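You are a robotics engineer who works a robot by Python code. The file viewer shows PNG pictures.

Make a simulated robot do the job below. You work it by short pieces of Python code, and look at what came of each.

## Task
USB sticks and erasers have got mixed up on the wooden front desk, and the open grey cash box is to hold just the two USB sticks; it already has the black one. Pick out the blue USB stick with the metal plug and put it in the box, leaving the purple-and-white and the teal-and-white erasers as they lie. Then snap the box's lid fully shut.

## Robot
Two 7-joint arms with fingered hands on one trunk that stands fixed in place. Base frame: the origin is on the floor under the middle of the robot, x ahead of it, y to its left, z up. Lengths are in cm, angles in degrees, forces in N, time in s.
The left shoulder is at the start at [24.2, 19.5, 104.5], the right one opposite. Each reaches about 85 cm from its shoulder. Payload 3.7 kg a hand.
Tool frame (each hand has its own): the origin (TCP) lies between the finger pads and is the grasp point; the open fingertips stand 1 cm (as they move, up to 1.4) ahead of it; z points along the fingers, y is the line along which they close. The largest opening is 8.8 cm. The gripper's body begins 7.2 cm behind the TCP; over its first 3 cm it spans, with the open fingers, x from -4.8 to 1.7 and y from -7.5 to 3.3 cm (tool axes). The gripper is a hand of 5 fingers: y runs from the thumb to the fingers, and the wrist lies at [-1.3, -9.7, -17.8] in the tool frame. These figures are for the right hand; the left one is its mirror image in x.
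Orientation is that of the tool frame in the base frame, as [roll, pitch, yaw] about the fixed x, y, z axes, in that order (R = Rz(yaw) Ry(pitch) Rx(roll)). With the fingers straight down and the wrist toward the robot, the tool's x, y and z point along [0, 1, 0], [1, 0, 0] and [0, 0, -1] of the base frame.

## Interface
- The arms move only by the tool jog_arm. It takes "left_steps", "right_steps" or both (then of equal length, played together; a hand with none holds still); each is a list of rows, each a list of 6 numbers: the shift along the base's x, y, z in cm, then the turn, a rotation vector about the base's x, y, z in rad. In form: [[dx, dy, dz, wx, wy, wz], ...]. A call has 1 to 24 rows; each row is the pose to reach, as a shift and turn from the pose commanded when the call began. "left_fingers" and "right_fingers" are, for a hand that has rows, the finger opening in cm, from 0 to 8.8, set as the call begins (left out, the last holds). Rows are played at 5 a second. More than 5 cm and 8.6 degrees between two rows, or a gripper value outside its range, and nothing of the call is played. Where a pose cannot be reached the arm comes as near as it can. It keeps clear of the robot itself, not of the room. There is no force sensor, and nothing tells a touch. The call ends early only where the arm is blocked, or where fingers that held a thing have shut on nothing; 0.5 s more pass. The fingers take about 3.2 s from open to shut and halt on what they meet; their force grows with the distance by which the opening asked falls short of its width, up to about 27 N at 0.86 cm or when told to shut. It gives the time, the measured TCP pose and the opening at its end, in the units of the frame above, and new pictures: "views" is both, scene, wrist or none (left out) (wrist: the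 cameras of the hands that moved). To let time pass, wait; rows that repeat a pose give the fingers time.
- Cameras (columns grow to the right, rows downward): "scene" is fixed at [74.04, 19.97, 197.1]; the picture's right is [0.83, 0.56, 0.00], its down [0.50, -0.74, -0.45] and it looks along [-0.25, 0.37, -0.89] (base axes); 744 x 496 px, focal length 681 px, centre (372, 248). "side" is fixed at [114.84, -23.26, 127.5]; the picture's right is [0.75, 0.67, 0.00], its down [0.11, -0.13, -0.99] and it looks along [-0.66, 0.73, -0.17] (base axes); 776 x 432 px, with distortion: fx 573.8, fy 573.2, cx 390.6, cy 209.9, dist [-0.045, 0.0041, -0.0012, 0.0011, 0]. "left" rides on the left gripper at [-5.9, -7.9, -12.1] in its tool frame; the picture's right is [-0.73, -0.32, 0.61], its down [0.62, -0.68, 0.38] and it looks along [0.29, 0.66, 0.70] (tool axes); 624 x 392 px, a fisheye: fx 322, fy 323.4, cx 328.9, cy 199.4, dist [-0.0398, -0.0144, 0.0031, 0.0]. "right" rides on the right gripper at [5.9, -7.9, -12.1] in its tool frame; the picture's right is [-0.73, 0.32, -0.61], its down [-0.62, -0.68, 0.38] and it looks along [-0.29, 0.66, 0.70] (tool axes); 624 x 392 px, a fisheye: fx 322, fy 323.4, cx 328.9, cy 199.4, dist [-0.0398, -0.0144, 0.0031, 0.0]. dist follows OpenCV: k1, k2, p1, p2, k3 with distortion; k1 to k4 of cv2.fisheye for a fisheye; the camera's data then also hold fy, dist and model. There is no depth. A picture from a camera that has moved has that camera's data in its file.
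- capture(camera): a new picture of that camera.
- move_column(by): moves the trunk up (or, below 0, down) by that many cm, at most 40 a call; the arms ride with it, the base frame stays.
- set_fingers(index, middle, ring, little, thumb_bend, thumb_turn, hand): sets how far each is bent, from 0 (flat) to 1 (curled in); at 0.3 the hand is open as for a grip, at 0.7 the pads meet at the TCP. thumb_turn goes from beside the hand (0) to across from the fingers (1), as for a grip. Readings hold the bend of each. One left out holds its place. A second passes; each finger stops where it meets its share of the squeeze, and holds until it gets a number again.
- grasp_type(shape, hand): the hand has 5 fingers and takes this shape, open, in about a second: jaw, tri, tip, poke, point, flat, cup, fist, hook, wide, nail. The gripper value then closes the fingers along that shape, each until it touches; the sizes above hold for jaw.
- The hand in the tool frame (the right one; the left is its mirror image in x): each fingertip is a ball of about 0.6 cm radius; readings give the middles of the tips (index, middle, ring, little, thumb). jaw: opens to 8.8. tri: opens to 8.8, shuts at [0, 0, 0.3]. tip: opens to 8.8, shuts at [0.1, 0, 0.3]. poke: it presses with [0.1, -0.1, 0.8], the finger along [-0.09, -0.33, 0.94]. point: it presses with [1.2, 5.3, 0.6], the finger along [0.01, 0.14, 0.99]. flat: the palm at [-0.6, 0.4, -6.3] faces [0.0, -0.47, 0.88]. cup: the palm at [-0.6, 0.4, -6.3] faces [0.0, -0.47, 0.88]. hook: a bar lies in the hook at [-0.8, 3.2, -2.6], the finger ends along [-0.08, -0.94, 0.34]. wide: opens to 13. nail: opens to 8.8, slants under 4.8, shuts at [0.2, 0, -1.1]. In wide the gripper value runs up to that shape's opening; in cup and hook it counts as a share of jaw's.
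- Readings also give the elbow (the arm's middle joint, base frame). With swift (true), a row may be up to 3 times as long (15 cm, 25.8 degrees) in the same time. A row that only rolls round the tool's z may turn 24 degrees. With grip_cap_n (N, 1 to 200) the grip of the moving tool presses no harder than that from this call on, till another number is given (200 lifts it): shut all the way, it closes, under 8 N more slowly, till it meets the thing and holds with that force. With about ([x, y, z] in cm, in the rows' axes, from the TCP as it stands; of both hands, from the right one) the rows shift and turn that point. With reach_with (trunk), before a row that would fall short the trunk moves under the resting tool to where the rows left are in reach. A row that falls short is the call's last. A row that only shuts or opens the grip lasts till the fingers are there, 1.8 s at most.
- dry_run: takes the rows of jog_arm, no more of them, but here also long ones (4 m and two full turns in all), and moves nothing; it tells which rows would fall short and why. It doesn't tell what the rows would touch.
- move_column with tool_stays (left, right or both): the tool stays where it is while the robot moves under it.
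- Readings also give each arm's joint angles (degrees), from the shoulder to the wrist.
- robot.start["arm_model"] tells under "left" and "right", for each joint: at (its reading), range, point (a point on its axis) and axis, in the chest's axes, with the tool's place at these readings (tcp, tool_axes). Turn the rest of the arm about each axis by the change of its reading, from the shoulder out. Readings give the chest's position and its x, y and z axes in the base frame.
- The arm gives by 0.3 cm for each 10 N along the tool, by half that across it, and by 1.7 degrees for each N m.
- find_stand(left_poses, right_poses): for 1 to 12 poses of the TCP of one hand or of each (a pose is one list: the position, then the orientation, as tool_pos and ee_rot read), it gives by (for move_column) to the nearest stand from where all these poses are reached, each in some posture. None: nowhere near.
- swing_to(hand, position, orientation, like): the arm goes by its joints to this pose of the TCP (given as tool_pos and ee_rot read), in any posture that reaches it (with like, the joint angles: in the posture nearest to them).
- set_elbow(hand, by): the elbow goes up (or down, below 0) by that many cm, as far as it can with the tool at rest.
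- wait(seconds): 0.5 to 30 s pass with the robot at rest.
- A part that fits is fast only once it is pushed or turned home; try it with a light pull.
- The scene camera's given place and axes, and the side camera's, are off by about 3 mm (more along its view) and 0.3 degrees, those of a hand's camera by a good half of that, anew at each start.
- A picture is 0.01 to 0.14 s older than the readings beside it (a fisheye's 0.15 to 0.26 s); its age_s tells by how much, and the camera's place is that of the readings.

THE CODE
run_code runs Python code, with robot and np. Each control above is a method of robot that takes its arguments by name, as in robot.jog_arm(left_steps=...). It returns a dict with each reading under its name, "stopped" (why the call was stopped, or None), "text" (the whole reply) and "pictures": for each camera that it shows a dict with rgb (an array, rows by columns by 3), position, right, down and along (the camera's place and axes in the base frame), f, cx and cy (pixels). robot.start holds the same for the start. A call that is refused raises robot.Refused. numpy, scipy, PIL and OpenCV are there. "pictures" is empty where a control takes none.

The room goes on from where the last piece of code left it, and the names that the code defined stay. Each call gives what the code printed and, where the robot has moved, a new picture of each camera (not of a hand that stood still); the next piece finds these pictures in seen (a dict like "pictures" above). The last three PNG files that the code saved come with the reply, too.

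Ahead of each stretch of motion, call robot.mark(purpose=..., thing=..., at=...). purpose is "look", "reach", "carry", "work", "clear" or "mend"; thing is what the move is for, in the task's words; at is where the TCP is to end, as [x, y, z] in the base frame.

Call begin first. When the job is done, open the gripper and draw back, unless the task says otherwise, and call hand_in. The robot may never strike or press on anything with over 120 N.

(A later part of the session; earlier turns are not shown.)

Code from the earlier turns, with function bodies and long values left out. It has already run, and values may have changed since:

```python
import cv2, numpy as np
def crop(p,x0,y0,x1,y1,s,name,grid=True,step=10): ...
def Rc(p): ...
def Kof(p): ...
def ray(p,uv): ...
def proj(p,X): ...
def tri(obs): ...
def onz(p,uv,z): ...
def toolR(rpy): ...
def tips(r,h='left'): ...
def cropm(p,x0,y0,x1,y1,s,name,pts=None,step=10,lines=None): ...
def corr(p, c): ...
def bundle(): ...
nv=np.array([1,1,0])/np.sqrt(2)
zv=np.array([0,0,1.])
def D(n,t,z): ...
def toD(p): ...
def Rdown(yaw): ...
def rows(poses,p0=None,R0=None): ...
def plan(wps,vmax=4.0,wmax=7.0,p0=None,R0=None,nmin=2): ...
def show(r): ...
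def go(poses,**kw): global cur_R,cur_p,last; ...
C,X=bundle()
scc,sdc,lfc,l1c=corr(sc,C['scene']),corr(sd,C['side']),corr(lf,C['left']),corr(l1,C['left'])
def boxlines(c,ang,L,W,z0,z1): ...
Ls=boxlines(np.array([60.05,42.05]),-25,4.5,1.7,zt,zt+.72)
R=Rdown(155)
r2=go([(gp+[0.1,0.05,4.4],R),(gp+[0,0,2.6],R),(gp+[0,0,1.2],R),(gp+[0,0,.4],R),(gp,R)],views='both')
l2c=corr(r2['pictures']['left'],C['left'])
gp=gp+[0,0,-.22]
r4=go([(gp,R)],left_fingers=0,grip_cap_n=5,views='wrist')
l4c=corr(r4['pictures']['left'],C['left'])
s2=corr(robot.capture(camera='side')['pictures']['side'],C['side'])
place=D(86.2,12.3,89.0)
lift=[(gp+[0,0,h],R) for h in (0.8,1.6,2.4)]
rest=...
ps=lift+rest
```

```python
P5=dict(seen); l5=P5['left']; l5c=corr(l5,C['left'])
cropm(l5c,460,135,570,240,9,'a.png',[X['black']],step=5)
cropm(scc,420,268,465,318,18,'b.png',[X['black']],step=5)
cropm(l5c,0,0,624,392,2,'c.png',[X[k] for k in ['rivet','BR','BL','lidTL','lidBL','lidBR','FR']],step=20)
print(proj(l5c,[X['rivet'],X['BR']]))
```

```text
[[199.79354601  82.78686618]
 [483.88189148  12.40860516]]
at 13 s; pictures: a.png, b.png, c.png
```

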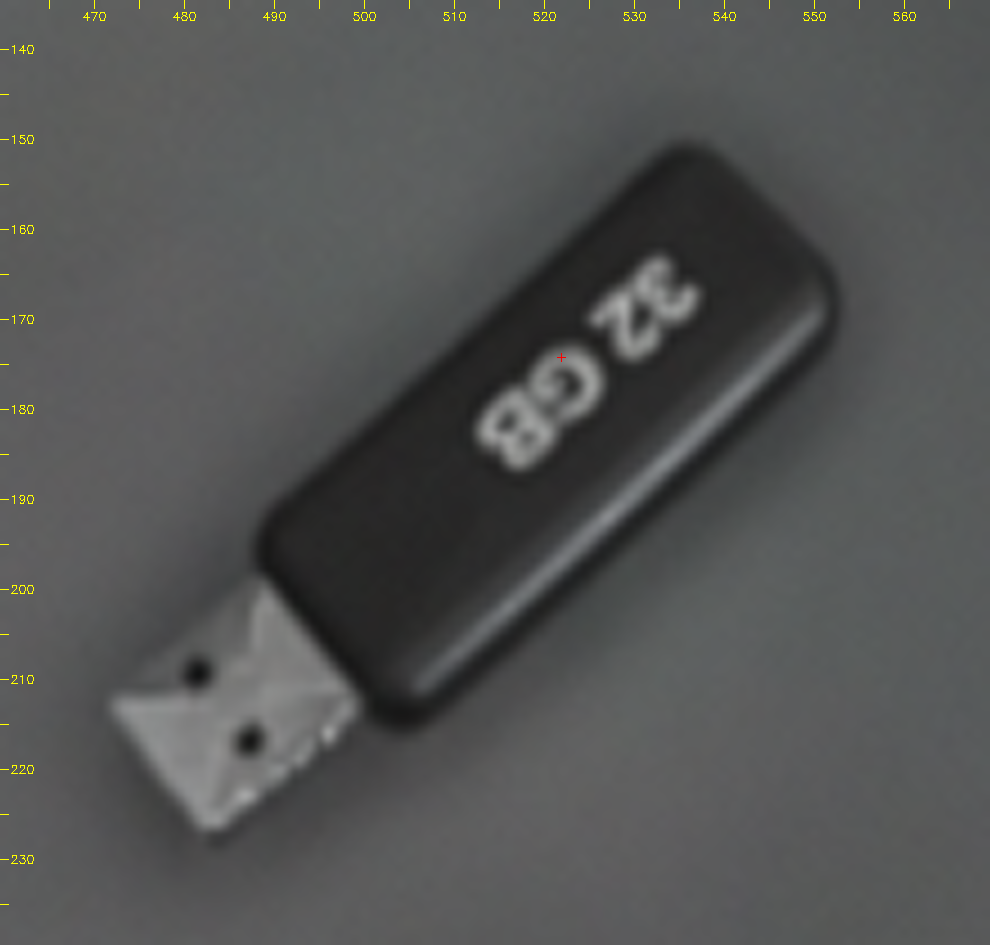

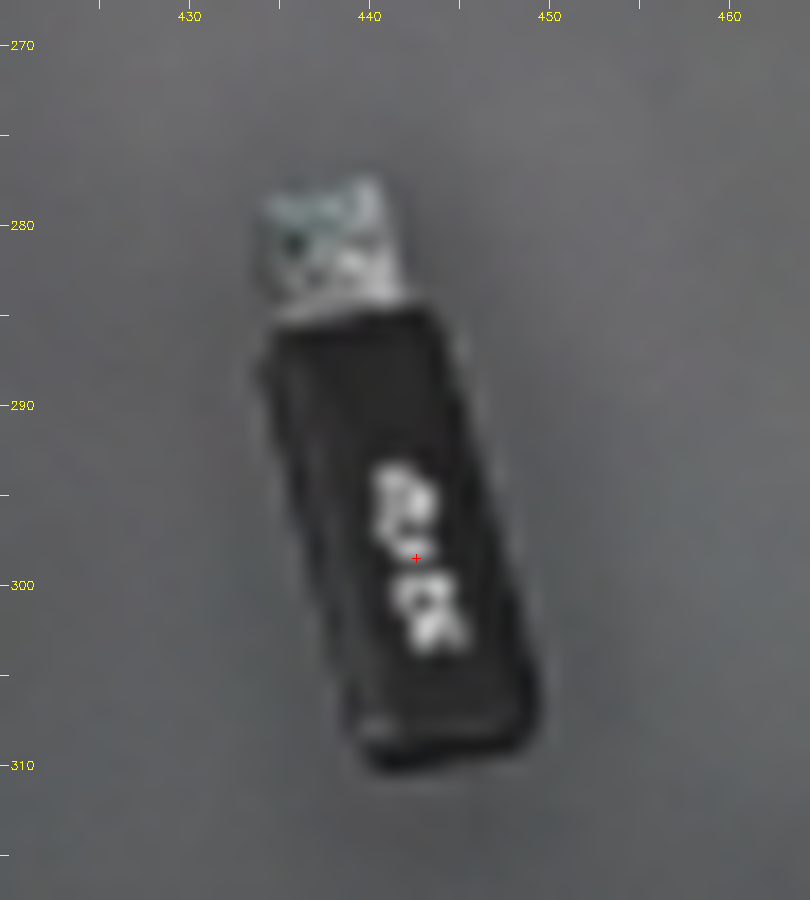

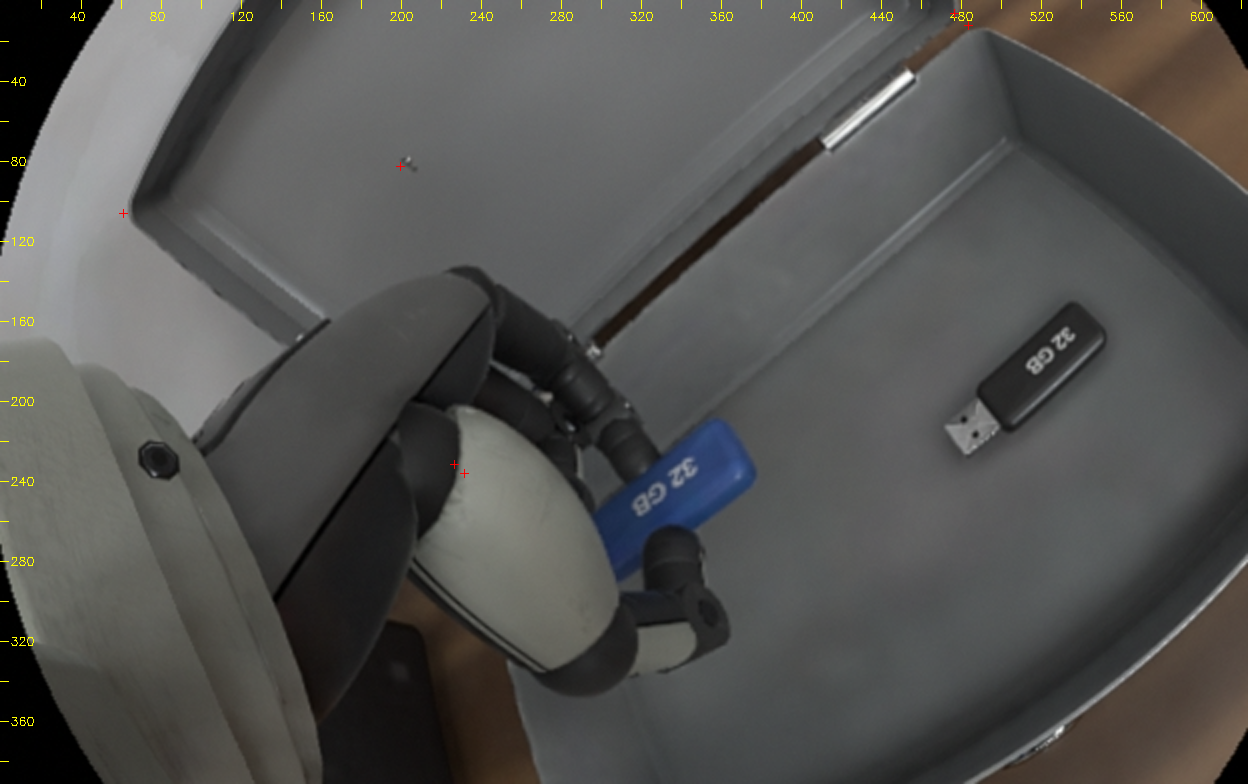

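```python
b,e=tri([(scc,(442.7,298.6)),(l5c,(524.6,174.9)),(lfc,(330.5,283.7))]); print(b,e)
dz=float(np.clip(b[2]-90.11,0.25,0.5))
place=D(86.2,12.3,88.55+dz); R=Rdown(135)
robot.mark(purpose='carry',thing='blue USB stick',at=[float(v) for v in place])
r6=go([(place+[0,0,h],R) for h in (5.4,3.4,1.7,.6,0)])
robot.mark(purpose='clear',thing='blue USB stick',at=[float(v) for v in place+[0,0,8]])
r7=go([(place,R)],left_fingers=3.0,views='wrist')
```

```text
[59.36 62.01 90.56] [[-0.4, 0.3], [-1.3, -0.7], [0.0, -0.0]]
cmd [52.26 69.65 89.  ] rows 5
stopped None
time_s 14.1
left_tool_pos [52.38, 69.9, 89.04]
left_ee_rot [-179.9, -0.2, 134.8]
left_gripper_width 1.41
left_bend [0.73, 1.0, 1.0, 1.0, 0.5, 1.0]
left_fingertips [[-0.16, 1.1, -1.11], [0.77, -0.22, -4.79], [2.07, -0.42, -5.44], [3.14, -0.52, -5.78], [-0.18, -1.54, -1.19]]
left_joint angles [82.4, 114.9, -60.2, 92.0, 86.5, -41.9, 36.8]
left_elbow [17.81, 50.8, 114.19]
chest position [22.91, -0.09, 105.76]
tips D [[87.57, 12.22, 90.15], [86.26, 13.14, 93.83], [86.06, 14.44, 94.49], [85.97, 15.51, 94.83], [84.93, 12.21, 90.23]]
cmd [52.26 69.65 89.  ] rows 1
stopped None
time_s 15.6
left_tool_pos [52.39, 69.9, 89.09]
left_ee_rot [180.0, -0.2, 134.8]
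left_gripper_width 2.9
left_bend [0.67, 0.94, 0.97, 0.97, 0.49, 1.0]
left_fingertips [[-0.03, 2.13, -0.98], [0.79, -0.35, -3.94], [2.06, -0.7, -4.78], [3.16, -0.58, -5.3], [-0.07, -2.09, -1.14]]
left_joint angles [82.4, 115.0, -60.2, 92.0, 86.5, -42.0, 36.8]
left_elbow [17.47, 50.63, 114.18]
chest position [22.9, -0.09, 105.76]
tips D [[88.6, 12.34, 90.07], [86.12, 13.16, 93.03], [85.78, 14.43, 93.88], [85.9, 15.52, 94.4], [84.38, 12.31, 90.23]]
at 16 s; pictures: scene, left, side
```

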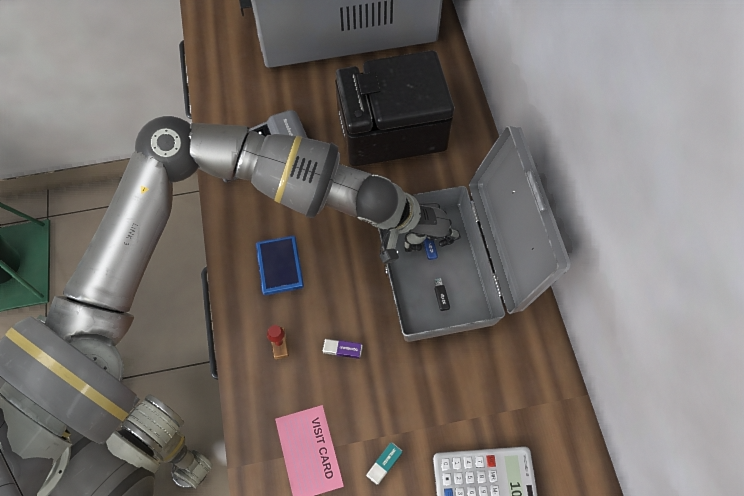

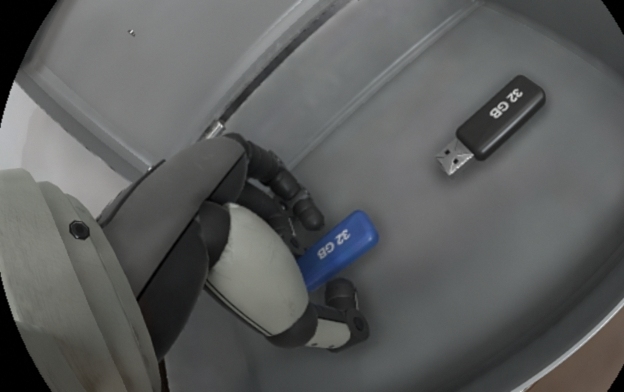

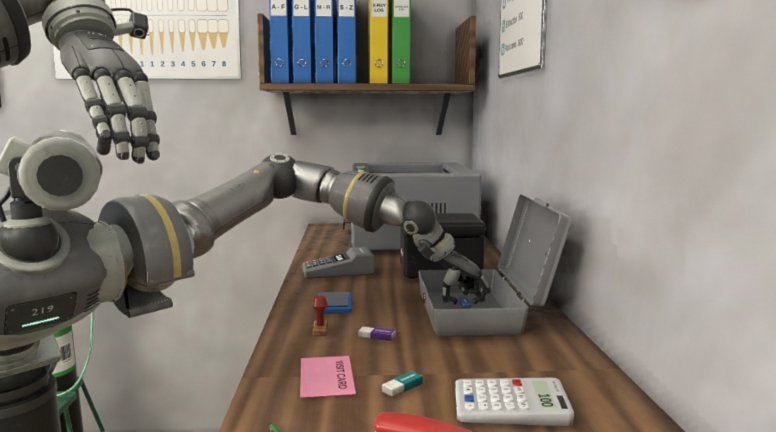

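```python
def Rt(phi):
    f=np.radians(phi); y=np.cos(f)*nv+np.sin(f)*zv; z=np.sin(f)*nv-np.cos(f)*zv
    return np.array([np.cross(y,z),y,z]).T
assert np.allclose(Rt(0),Rdown(135),atol=1e-6)
HN,HZ=94.45,94.6
def lidpt(th,r,o,t=7.2):
    a=np.radians(th); return D(HN-r*np.cos(a)+o*np.sin(a),t,HZ+r*np.sin(a)+o*np.cos(a))
def handat(P,phi,yz): R=Rt(phi); return (P-R@np.array([0,yz[0],yz[1]]),R)
psA=plan([(D(86.3,12.3,94),Rt(0)),(D(89,9.5,107),Rt(8)),(D(94.3,7.2,113.2),Rt(12))],vmax=3.6)
later=[(D(98.9,7.2,112.8),Rt(12)),(D(98.9,7.2,108.3),Rt(12))]+[handat(lidpt(th,r,2.8),ph,(3.2,.3)) for th,r,ph in [(90,14.8,14),(65,14.6,25),(40,14,35),(15,13.3,43)]]+[handat(lidpt(0,14.8,2.4),15,(3.2,.3))]
print([toD(p).tolist() for p,_ in psA]); print([toD(p).tolist() for p,_ in later])
d=robot.dry_run(left_steps=rows(psA+later)); print(d['text'])
if d['text'].startswith('every'):
    robot.mark(purpose='reach',thing="cash box's lid",at=[float(v) for v in later[1][0]])
    r8=go(psA)
    r9=robot.grasp_type(shape='jaw',hand='left'); show(r9)
```

```text
[[86.21, 12.31, 89.64], [86.25, 12.32, 91.53], [86.32, 12.28, 94.65], [86.63, 11.95, 97.8], [87.23, 11.32, 100.93], [88.02, 10.5, 103.95], [88.9, 9.6, 106.73], [90.23, 8.73, 109.23], [92.35, 7.91, 111.51], [93.8, 7.38, 112.79], [94.3, 7.2, 113.2]]
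[[98.9, 7.2, 112.8], [98.9, 7.2, 108.3], [94.07, 7.2, 108.92], [87.79, 7.2, 107.93], [82.73, 7.2, 104.15], [79.78, 7.2, 98.78], [76.48, 7.2, 96.46]]
every row is in reach
left fingertips at the last pose, as now bent (base frame): [[50.4, 60.5, 98.0], [47.5, 58.8, 100.2], [46.2, 59.4, 100.9], [45.5, 60.1, 101.4], [47.4, 57.5, 97.0]]
cmd [ 61.59  71.77 113.2 ] rows 11
stopped None
time_s 18.2
left_tool_pos [61.73, 71.75, 113.16]
left_ee_rot [168.0, 0.0, 135.0]
left_gripper_width 2.91
left_bend [0.66, 0.93, 0.95, 0.96, 0.49, 1.0]
left_fingertips [[-0.03, 2.13, -0.98], [0.79, -0.35, -3.94], [2.06, -0.6, -4.64], [3.15, -0.76, -5.16], [-0.07, -2.09, -1.14]]
left_joint angles [47.7, 115.1, 0.3, 65.8, 91.4, -61.1, 24.6]
left_elbow [25.8, 49.69, 118.82]
chest position [22.9, -0.09, 105.76]
tips D [[96.26, 7.06, 114.56], [93.22, 7.88, 116.94], [92.83, 9.15, 117.57], [92.57, 10.24, 118.05], [92.1, 7.02, 113.84]]
stopped None
time_s 19.1
left_tool_pos [61.71, 71.75, 113.12]
left_ee_rot [167.9, 0.1, 135.0]
left_gripper_width 7.89
left_bend [0.32, 0.35, 0.35, 0.39, 0.34, 0.98]
left_fingertips [[-0.5, 4.79, 0.32], [0.82, 4.49, 0.31], [2.34, 4.48, 0.14], [3.63, 4.13, -1.33], [0.0, -5.05, 0.17]]
left_joint angles [48.0, 115.0, 0.2, 66.0, 91.3, -61.0, 24.8]
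left_elbow [25.48, 49.31, 118.92]
chest position [22.9, -0.09, 105.76]
tips D [[99.12, 6.6, 113.81], [98.83, 7.92, 113.76], [98.78, 9.44, 113.92], [98.13, 10.73, 115.28], [89.47, 7.1, 111.9]]
at 19 s; pictures: scene, left, side
```

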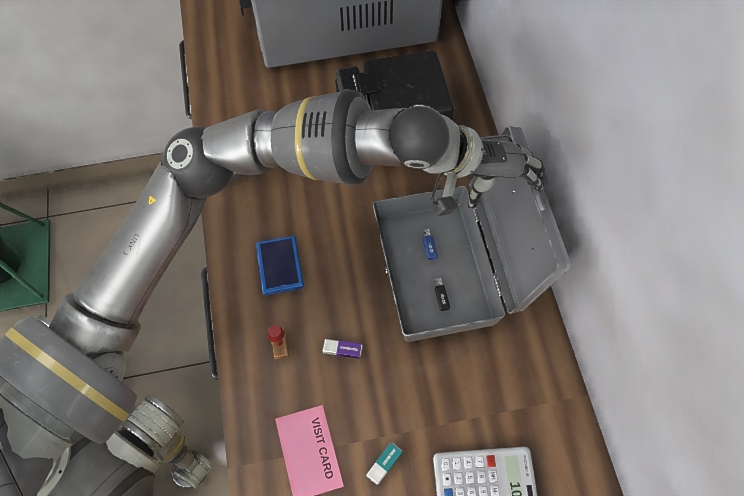

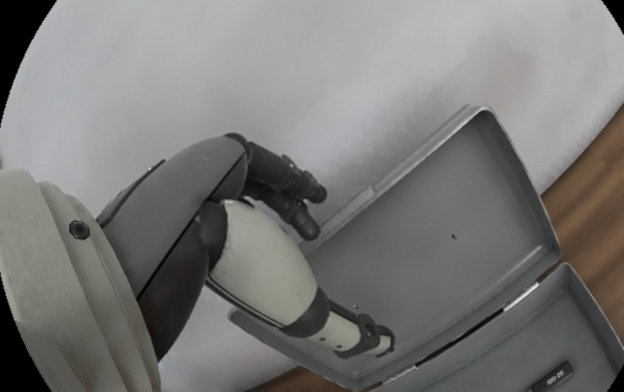

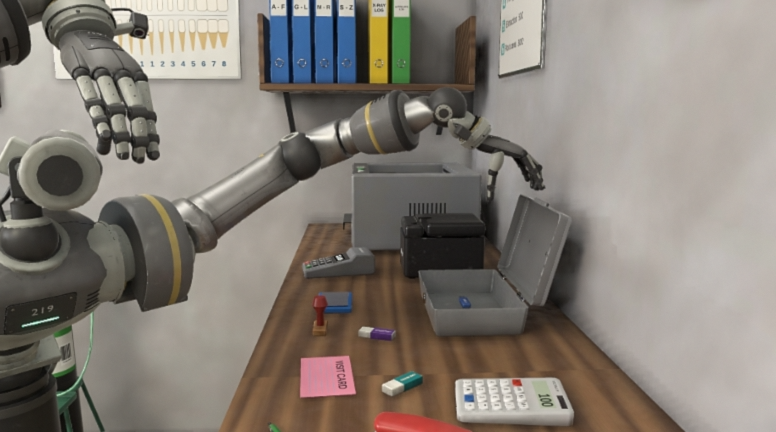

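```python
P9=dict(seen); l9c=corr(P9['left'],C['left']); s9=corr(P9['side'],C['side'])
def dens(L,k=10):
    L=np.array(L); return np.vstack([np.linspace(a,b,k) for a,b in zip(L[:-1],L[1:])])
def lidlines(th,r0=.25,r1=16.85,o1=2.1,t0=-4.25,t1=20.3):
    out=[]
    for t in (t0,t1): out.append(dens([lidpt(th,r,o,t) for r,o in [(r0,0),(r1,0),(r1,o1),(r0,o1),(r0,0)]]))
    for r,o in [(r1,0),(r1,o1)]: out.append(dens([lidpt(th,r,o,t0),lidpt(th,r,o,t1)],20))
    return out
wl=[dens([D(104.4,7.2,89.3),D(104.4,7.2,120)])]
cropm(s9,465,125,600,315,5,'a.png',tips(r9),step=10,lines=lidlines(105)+wl)
cropm(l9c,200,80,624,392,3,'b.png',tips(r9),step=20,lines=lidlines(105))
print(toD(onz(l9c,(541,195),89.3)),toD(onz(l9c,(600,137),89.3)),toD(onz(l9c,(270,380),89.3)))
```

```text
[104.55  -8.38  89.3 ] [104.11 -20.65  89.3 ] [104.39  40.07  89.3 ]
at 19 s; pictures: a.png, b.png
```

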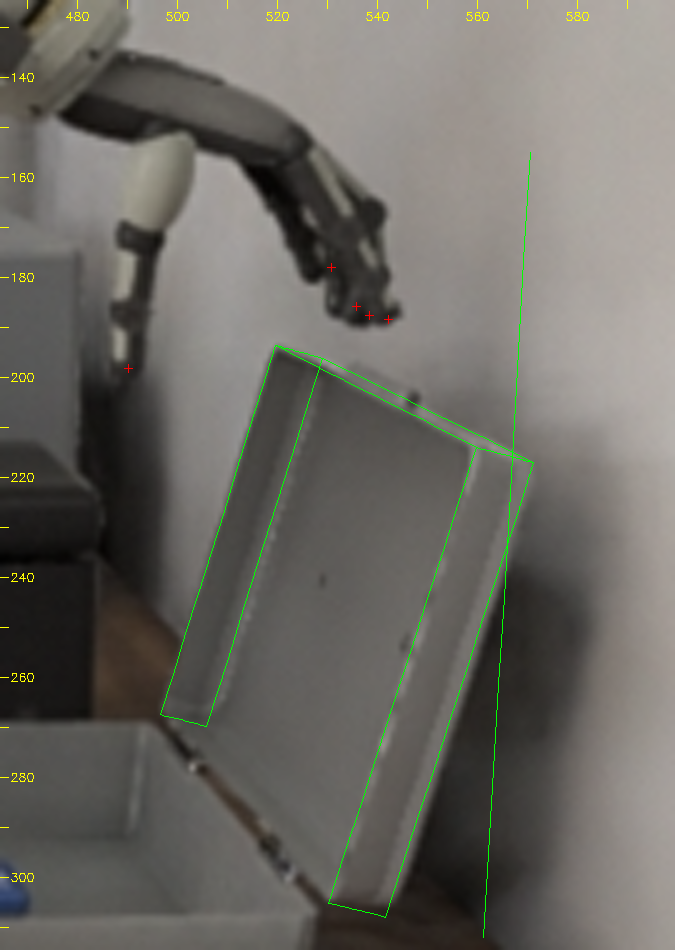

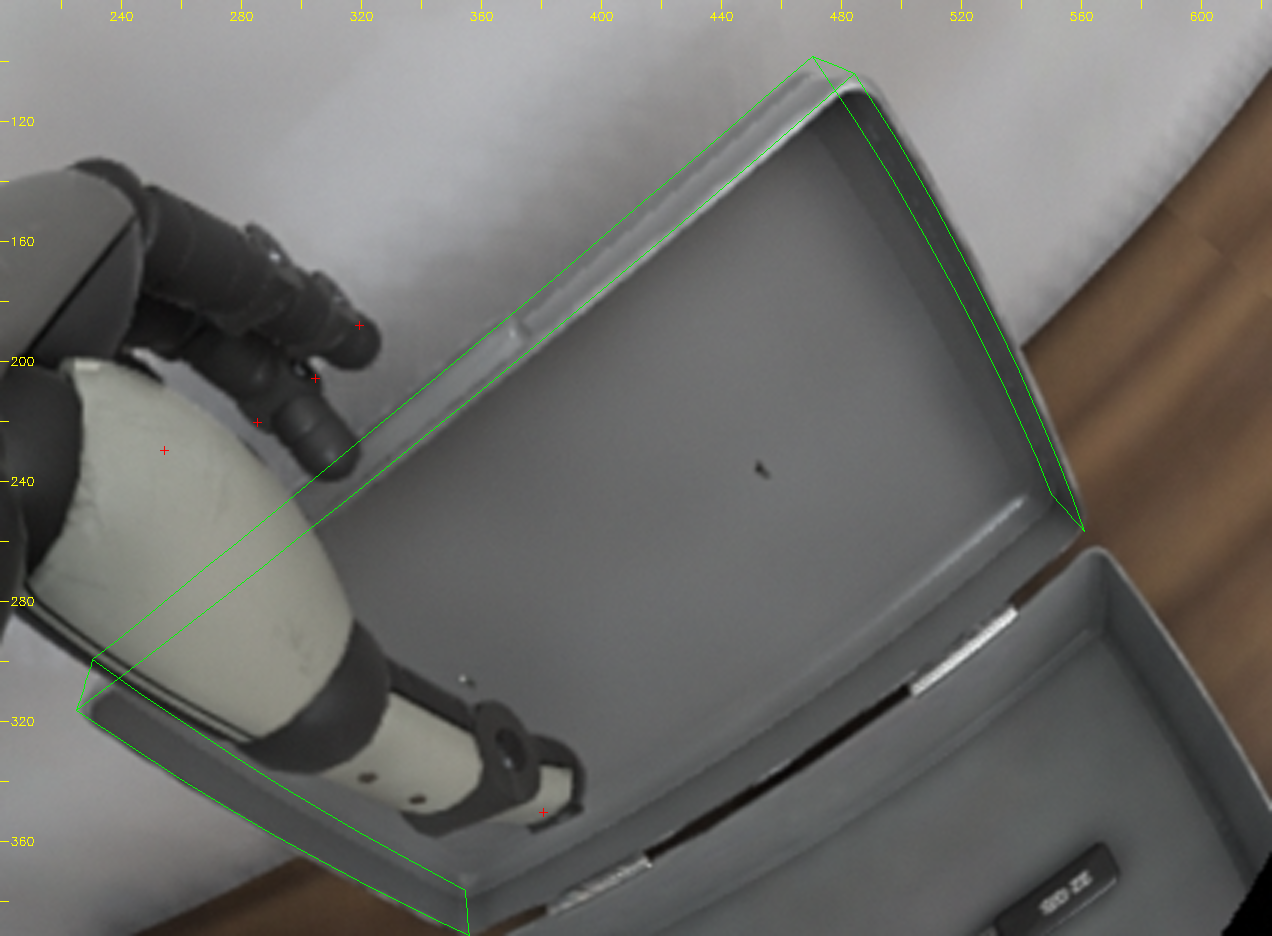

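```python
psB=[(D(n,7.2,z),Rt(12)) for n,z in [(94.7,113.2),(95.5,113.1),(96.4,113.0),(97.3,112.8),(98.1,112.4),(98.65,111.7),(98.85,110.6),(98.95,109.4),(99.0,108.5),(99.0,108.1)]]
print(robot.dry_run(left_steps=rows(psB))['text'])
robot.mark(purpose='reach',thing="cash box's lid",at=[float(v) for v in psB[-1][0]])
r10=go(psB,left_fingers=5.2,grip_cap_n=200)
def look(r,th,box=(465,125,600,315),s=5):
    global sN,lN,cN
    sN=corr(robot.capture(camera='side')['pictures']['side'],C['side']); lN=corr(robot.capture(camera='left')['pictures']['left'],C['left']); cN=corr(robot.capture(camera='scene')['pictures']['scene'],C['scene'])
    cropm(sN,*box,s,'a.png',tips(r),step=10,lines=lidlines(th))
look(r10,105)
```

```text
every row is in reach
left fingertips at the last pose, as now bent (base frame): [[68.8, 78.3, 108.9], [67.8, 79.3, 108.8], [66.8, 80.3, 109.1], [65.4, 80.6, 110.4], [61.5, 71.7, 107.0]]
cmd [ 64.91  75.09 108.1 ] rows 10
stopped None
time_s 21.8
left_tool_pos [65.02, 75.13, 108.03]
left_ee_rot [167.9, 0.1, 135.0]
left_gripper_width 5.17
left_bend [0.47, 0.46, 0.47, 0.47, 0.47, 0.99]
left_fingertips [[-0.53, 3.19, 0.31], [0.9, 3.18, 0.33], [2.28, 3.21, -0.04], [3.66, 3.42, -1.01], [0.02, -3.12, 0.23]]
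left_joint angles [30.3, 113.3, 8.0, 55.8, 95.7, -52.8, 20.5]
left_elbow [29.64, 49.83, 117.29]
chest position [22.91, -0.09, 105.76]
tips D [[102.29, 6.62, 108.4], [102.28, 8.05, 108.37], [102.23, 9.43, 108.74], [102.23, 10.81, 109.73], [96.1, 7.17, 107.15]]
at 22 s; pictures: scene, left, side, a.png
```

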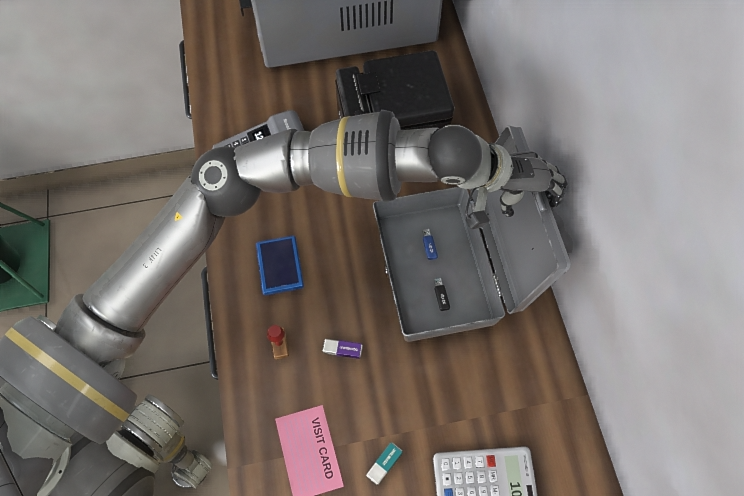

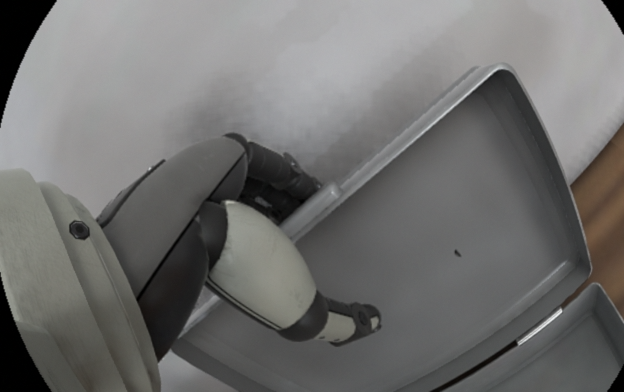

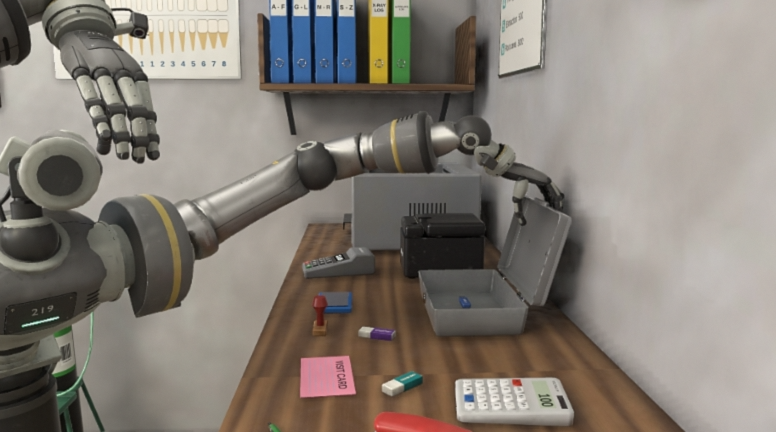

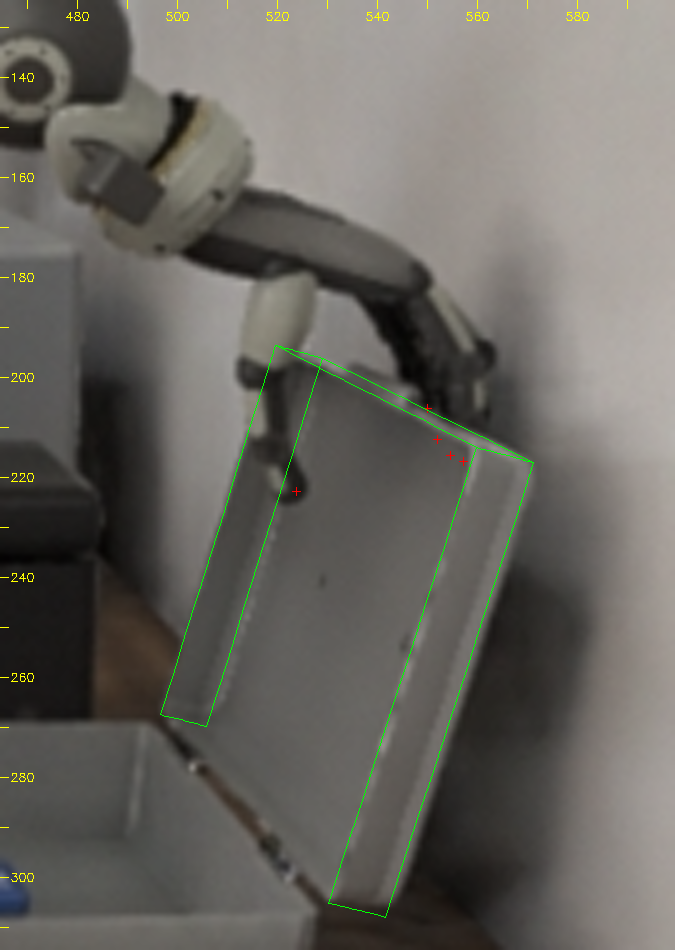

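```python
def polar(psi,rho,t=7.2):
    a=np.radians(psi); return D(HN-rho*np.cos(a),t,HZ+rho*np.sin(a))
psis=[117,113.5,109,103.5,98,92,86,80,74,69,66]
psC=[handat(polar(p,np.interp(p,[66,90,119.2],[15.0,15.35,15.87])),np.interp(p,[66,92,119.2],[30,18,12]),(3.2,.3)) for p in psis]
print([toD(p).tolist() for p,_ in psC]); print(robot.dry_run(left_steps=rows(psC))['text'])
robot.mark(purpose='work',thing="cash box's lid",at=[float(v) for v in psC[-1][0]])
r11=go(psC)
look(r11,55,box=(400,140,560,340))
```

```text
[[98.45, 7.2, 108.31], [97.55, 7.2, 108.62], [96.38, 7.2, 108.94], [94.93, 7.2, 109.2], [93.45, 7.2, 109.31], [91.85, 7.2, 109.27], [90.28, 7.2, 109.0], [88.76, 7.2, 108.57], [87.28, 7.2, 107.98], [86.11, 7.2, 107.38], [85.43, 7.2, 106.96]]
every row is in reach
left fingertips at the last pose, as now bent (base frame): [[57.8, 67.3, 108.3], [56.8, 68.3, 108.3], [55.7, 69.2, 108.6], [54.6, 69.9, 109.5], [53.5, 63.7, 105.1]]
cmd [ 55.32  65.5  106.96] rows 11
stopped None
time_s 24.5
left_tool_pos [55.37, 65.48, 106.97]
left_ee_rot [149.9, 0.2, 134.9]
left_gripper_width 5.24
left_bend [0.46, 0.46, 0.47, 0.47, 0.46, 0.99]
left_fingertips [[-0.53, 3.19, 0.31], [0.9, 3.18, 0.33], [2.28, 3.21, -0.04], [3.62, 3.4, -1.17], [-0.01, -3.26, 0.18]]
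left_joint angles [92.3, 125.2, -49.1, 111.0, 55.9, -43.2, 65.1]
left_elbow [11.86, 47.7, 116.89]
chest position [22.94, -0.08, 105.71]
tips D [[88.37, 6.62, 108.3], [88.37, 8.05, 108.28], [88.21, 9.43, 108.61], [87.81, 10.77, 109.67], [82.72, 7.14, 105.18]]
at 24 s; pictures: scene, left, side, a.png
```

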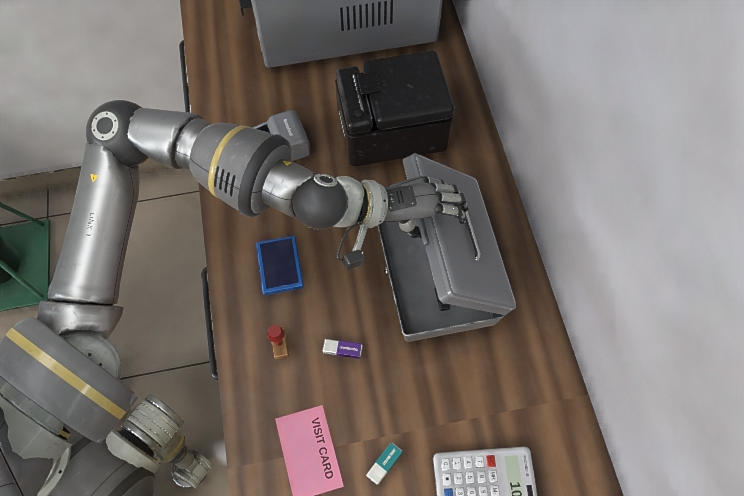

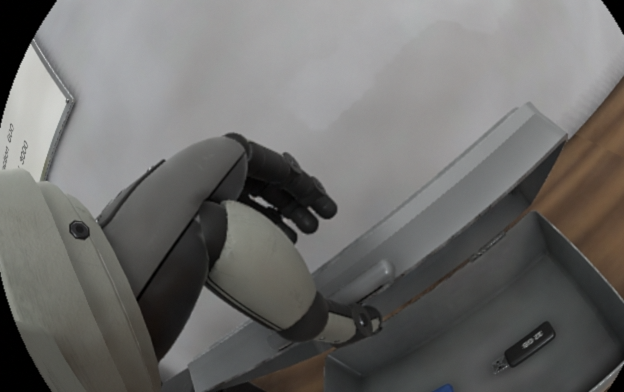

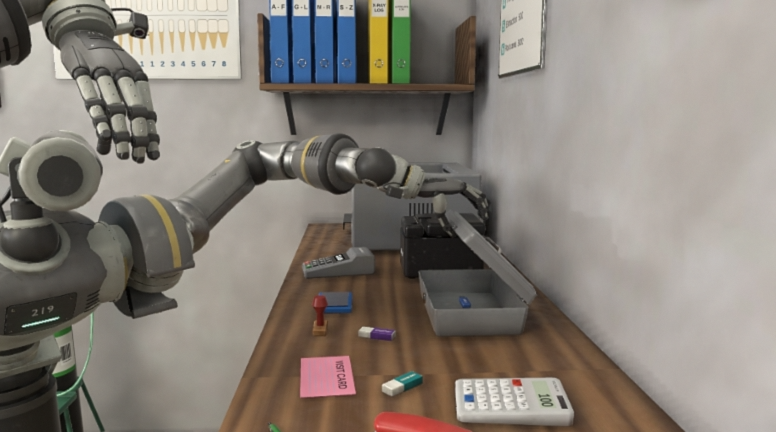

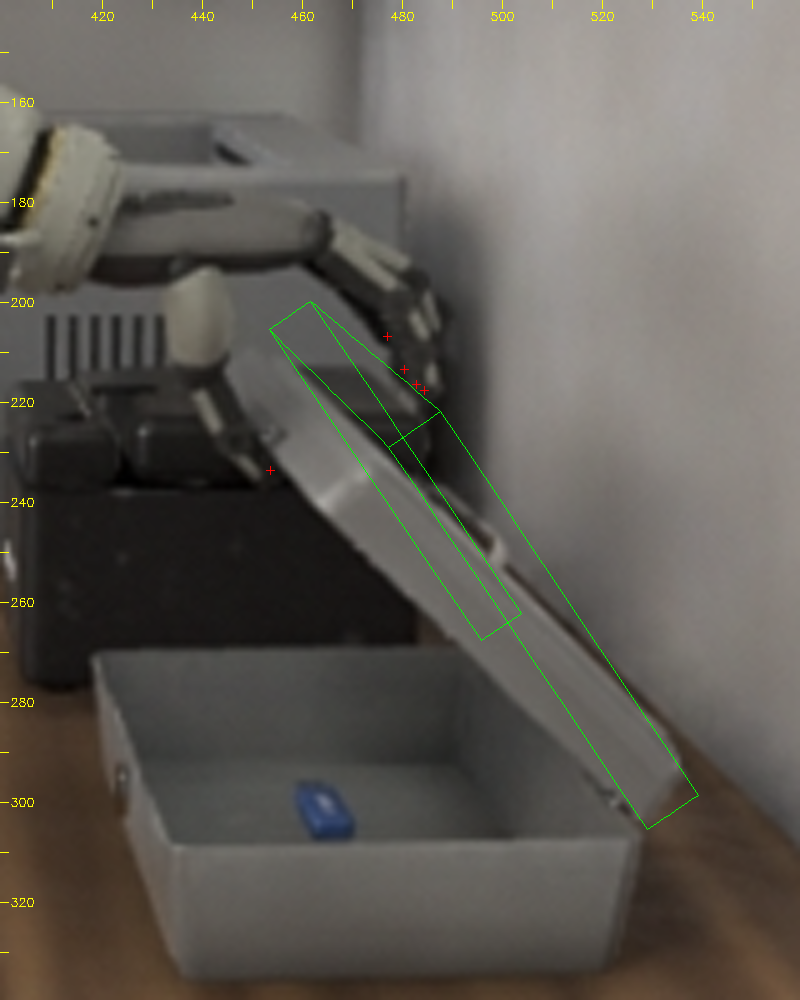

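```python
print('stamp top',toD(tri([(scc,(276,332)),(sdc,(320.5,297))])[0]))
c=toD(tri([(sN,(463.5,241)),(cN,(439.5,302))])[0]); print(c,np.degrees(np.arctan2(c[2]-HZ,HN-c[0])))
ths=[42.5,39,34,29,24,19,14.5,11,8.7,7.5]
psD=[handat(lidpt(th,16.85,0),np.interp(th,[7.5,44.3],[43,30]),(-2.95,-1.0)) for th in ths]
pe,Re=psD[-1]
def thumb(p,R): return p+R@np.array([0,-3.2,.2])
def fing(p,R): return p+R@np.array([0,3.2,.3])
psD+=[(pe-nv*s+zv*h,Re) for s,h in [(.5,-.05),(1.1,-.05),(1.8,-.05),(2.6,0)]]
for p,R_ in psD: print(toD(p),toD(thumb(p,R_)),toD(fing(p,R_)),toD(p+R_@np.array([1.3,-9.7,-17.8])))
d=robot.dry_run(left_steps=rows(psD)); print(d['text'])
if d['text'].startswith('every'):
    robot.mark(purpose='work',thing="cash box's lid",at=[float(v) for v in psD[-1][0]])
    r12=go(psD)
    look(r12,0,box=(390,230,550,345),s=7)
```

```text
stamp top [58.17 -0.33 95.52]
[ 82.43  -4.48 106.39] 44.446551053250126
[ 85.07   7.2  106.63] [ 82.42   7.2  104.82] [ 87.98   7.2  108.  ] [ 67.66   8.5  117.  ]
[ 84.39   7.2  105.91] [ 81.78   7.2  104.05] [ 87.26   7.2  107.35] [ 66.75   8.5  115.91]
[ 83.49   7.2  104.82] [ 80.94   7.2  102.88] [ 86.32   7.2  106.35] [ 65.55   8.5  114.27]
[ 82.7    7.2  103.66] [ 80.2    7.2  101.65] [ 85.48   7.2  105.27] [ 64.48   8.5  112.55]
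[ 82.01   7.2  102.44] [ 79.58   7.2  100.35] [ 84.74   7.2  104.13] [ 63.53   8.5  110.76]
[ 81.44   7.2  101.16] [79.08  7.2  99.  ] [ 84.12   7.2  102.94] [ 62.71   8.5  108.91]
[81.03  7.2  99.98] [78.73  7.2  97.74] [ 83.66   7.2  101.83] [ 62.09   8.5  107.2 ]
[80.78  7.2  99.03] [78.52  7.2  96.75] [ 83.36   7.2  100.94] [ 61.68   8.5  105.85]
[80.64  7.2  98.41] [78.42  7.2  96.1 ] [ 83.2    7.2  100.35] [ 61.46   8.5  104.95]
[80.58  7.2  98.08] [78.38  7.2  95.75] [ 83.13   7.2  100.04] [ 61.35   8.5  104.48]
[80.08  7.2  98.03] [77.88  7.2  95.7 ] [82.63  7.2  99.99] [ 60.85   8.5  104.43]
[79.48  7.2  98.03] [77.28  7.2  95.7 ] [82.03  7.2  99.99] [ 60.25   8.5  104.43]
[78.78  7.2  98.03] [76.58  7.2  95.7 ] [81.33  7.2  99.99] [ 59.55   8.5  104.43]
[77.98  7.2  98.08] [75.78  7.2  95.75] [ 80.53   7.2  100.04] [ 58.75   8.5  104.48]
every row is in reach
left fingertips at the last pose, as now bent (base frame): [[52.3, 61.8, 100.1], [51.3, 62.8, 100.1], [50.2, 63.6, 100.3], [48.8, 64.1, 101.2], [48.5, 58.7, 95.7]]
cmd [50.05 60.23 98.08] rows 14
stopped None
time_s 27.8
left_tool_pos [50.22, 60.28, 98.09]
left_ee_rot [137.2, 0.1, 134.9]
left_gripper_width 5.02
left_bend [0.46, 0.46, 0.47, 0.47, 0.48, 1.0]
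left_fingertips [[-0.53, 3.19, 0.31], [0.9, 3.18, 0.33], [2.28, 3.21, -0.04], [3.62, 3.4, -1.17], [-0.08, -3.09, 0.16]]
left_joint angles [116.2, 131.3, -83.6, 134.5, 7.8, -47.5, 94.9]
left_elbow [5.5, 46.49, 109.85]
chest position [22.94, -0.08, 105.71]
tips D [[80.69, 6.58, 100.03], [80.69, 8.01, 100.01], [80.47, 9.39, 100.3], [79.84, 10.74, 101.25], [75.98, 7.03, 95.87]]
at 28 s; pictures: scene, left, side, a.png
```

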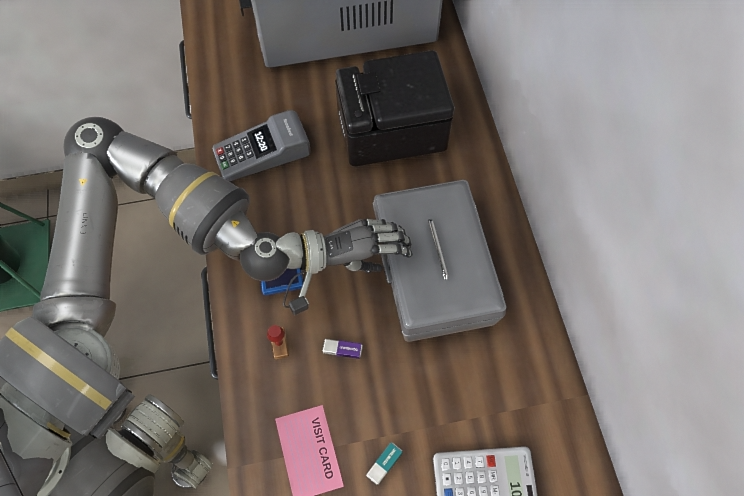

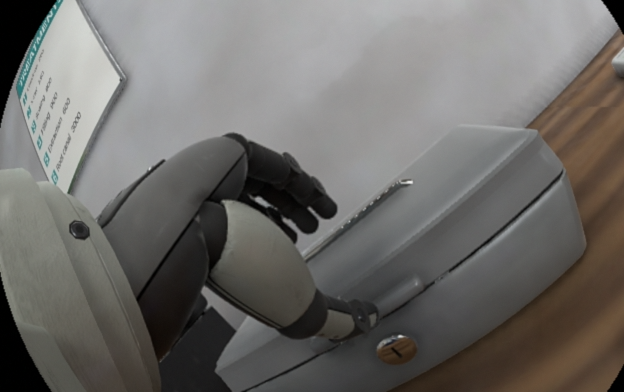

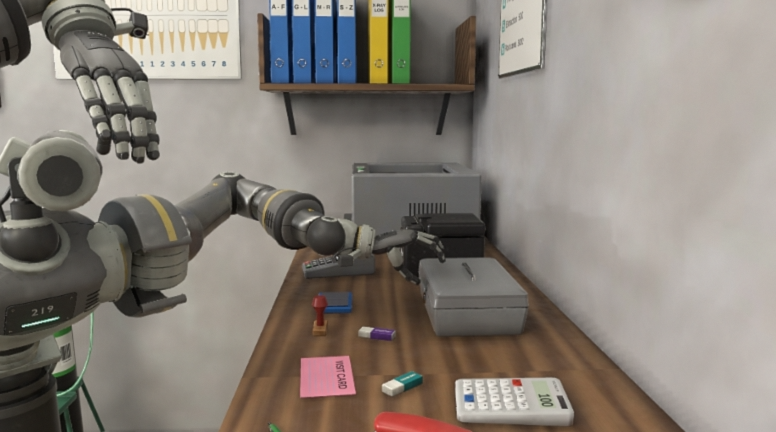

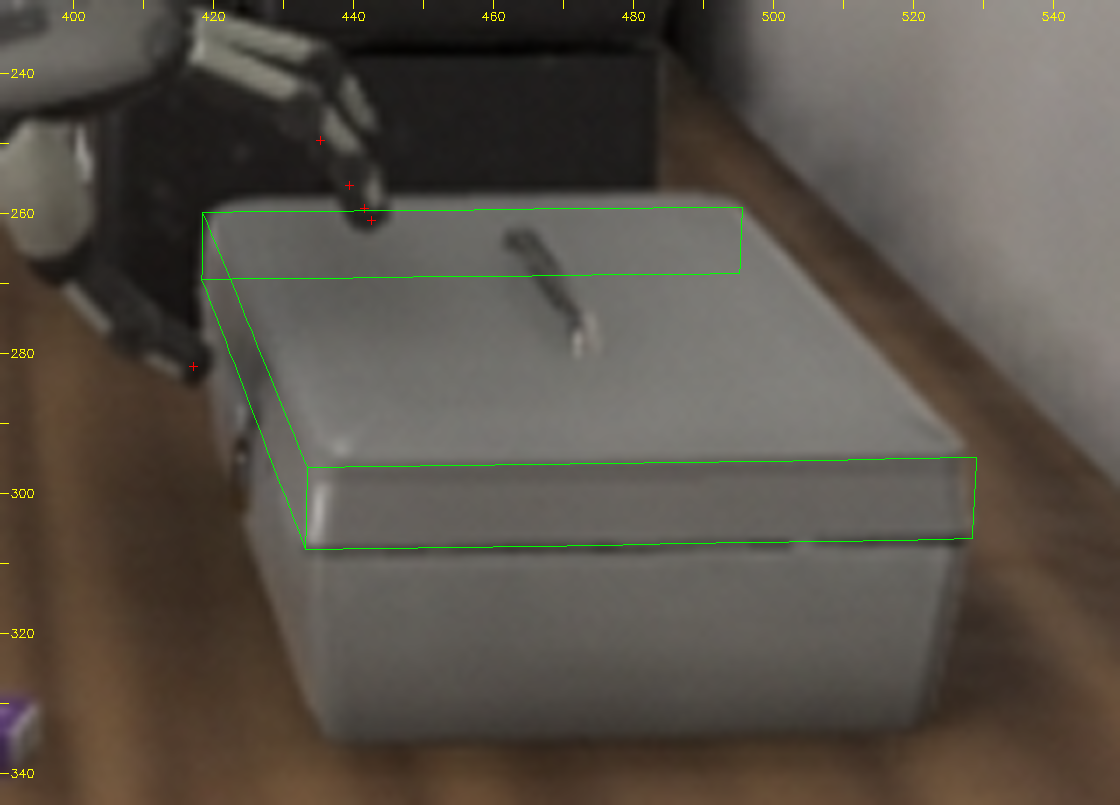

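```python
s12,l12,c12=sN,lN,cN
cropm(l12,360,105,600,380,4,'a.png',None,step=10)
cropm(c12,365,170,520,350,6,'b.png',None,step=10)
cropm(s12,415,250,535,340,9,'c.png',None,step=5)
```

```text
at 28 s; pictures: a.png, b.png, c.png
```

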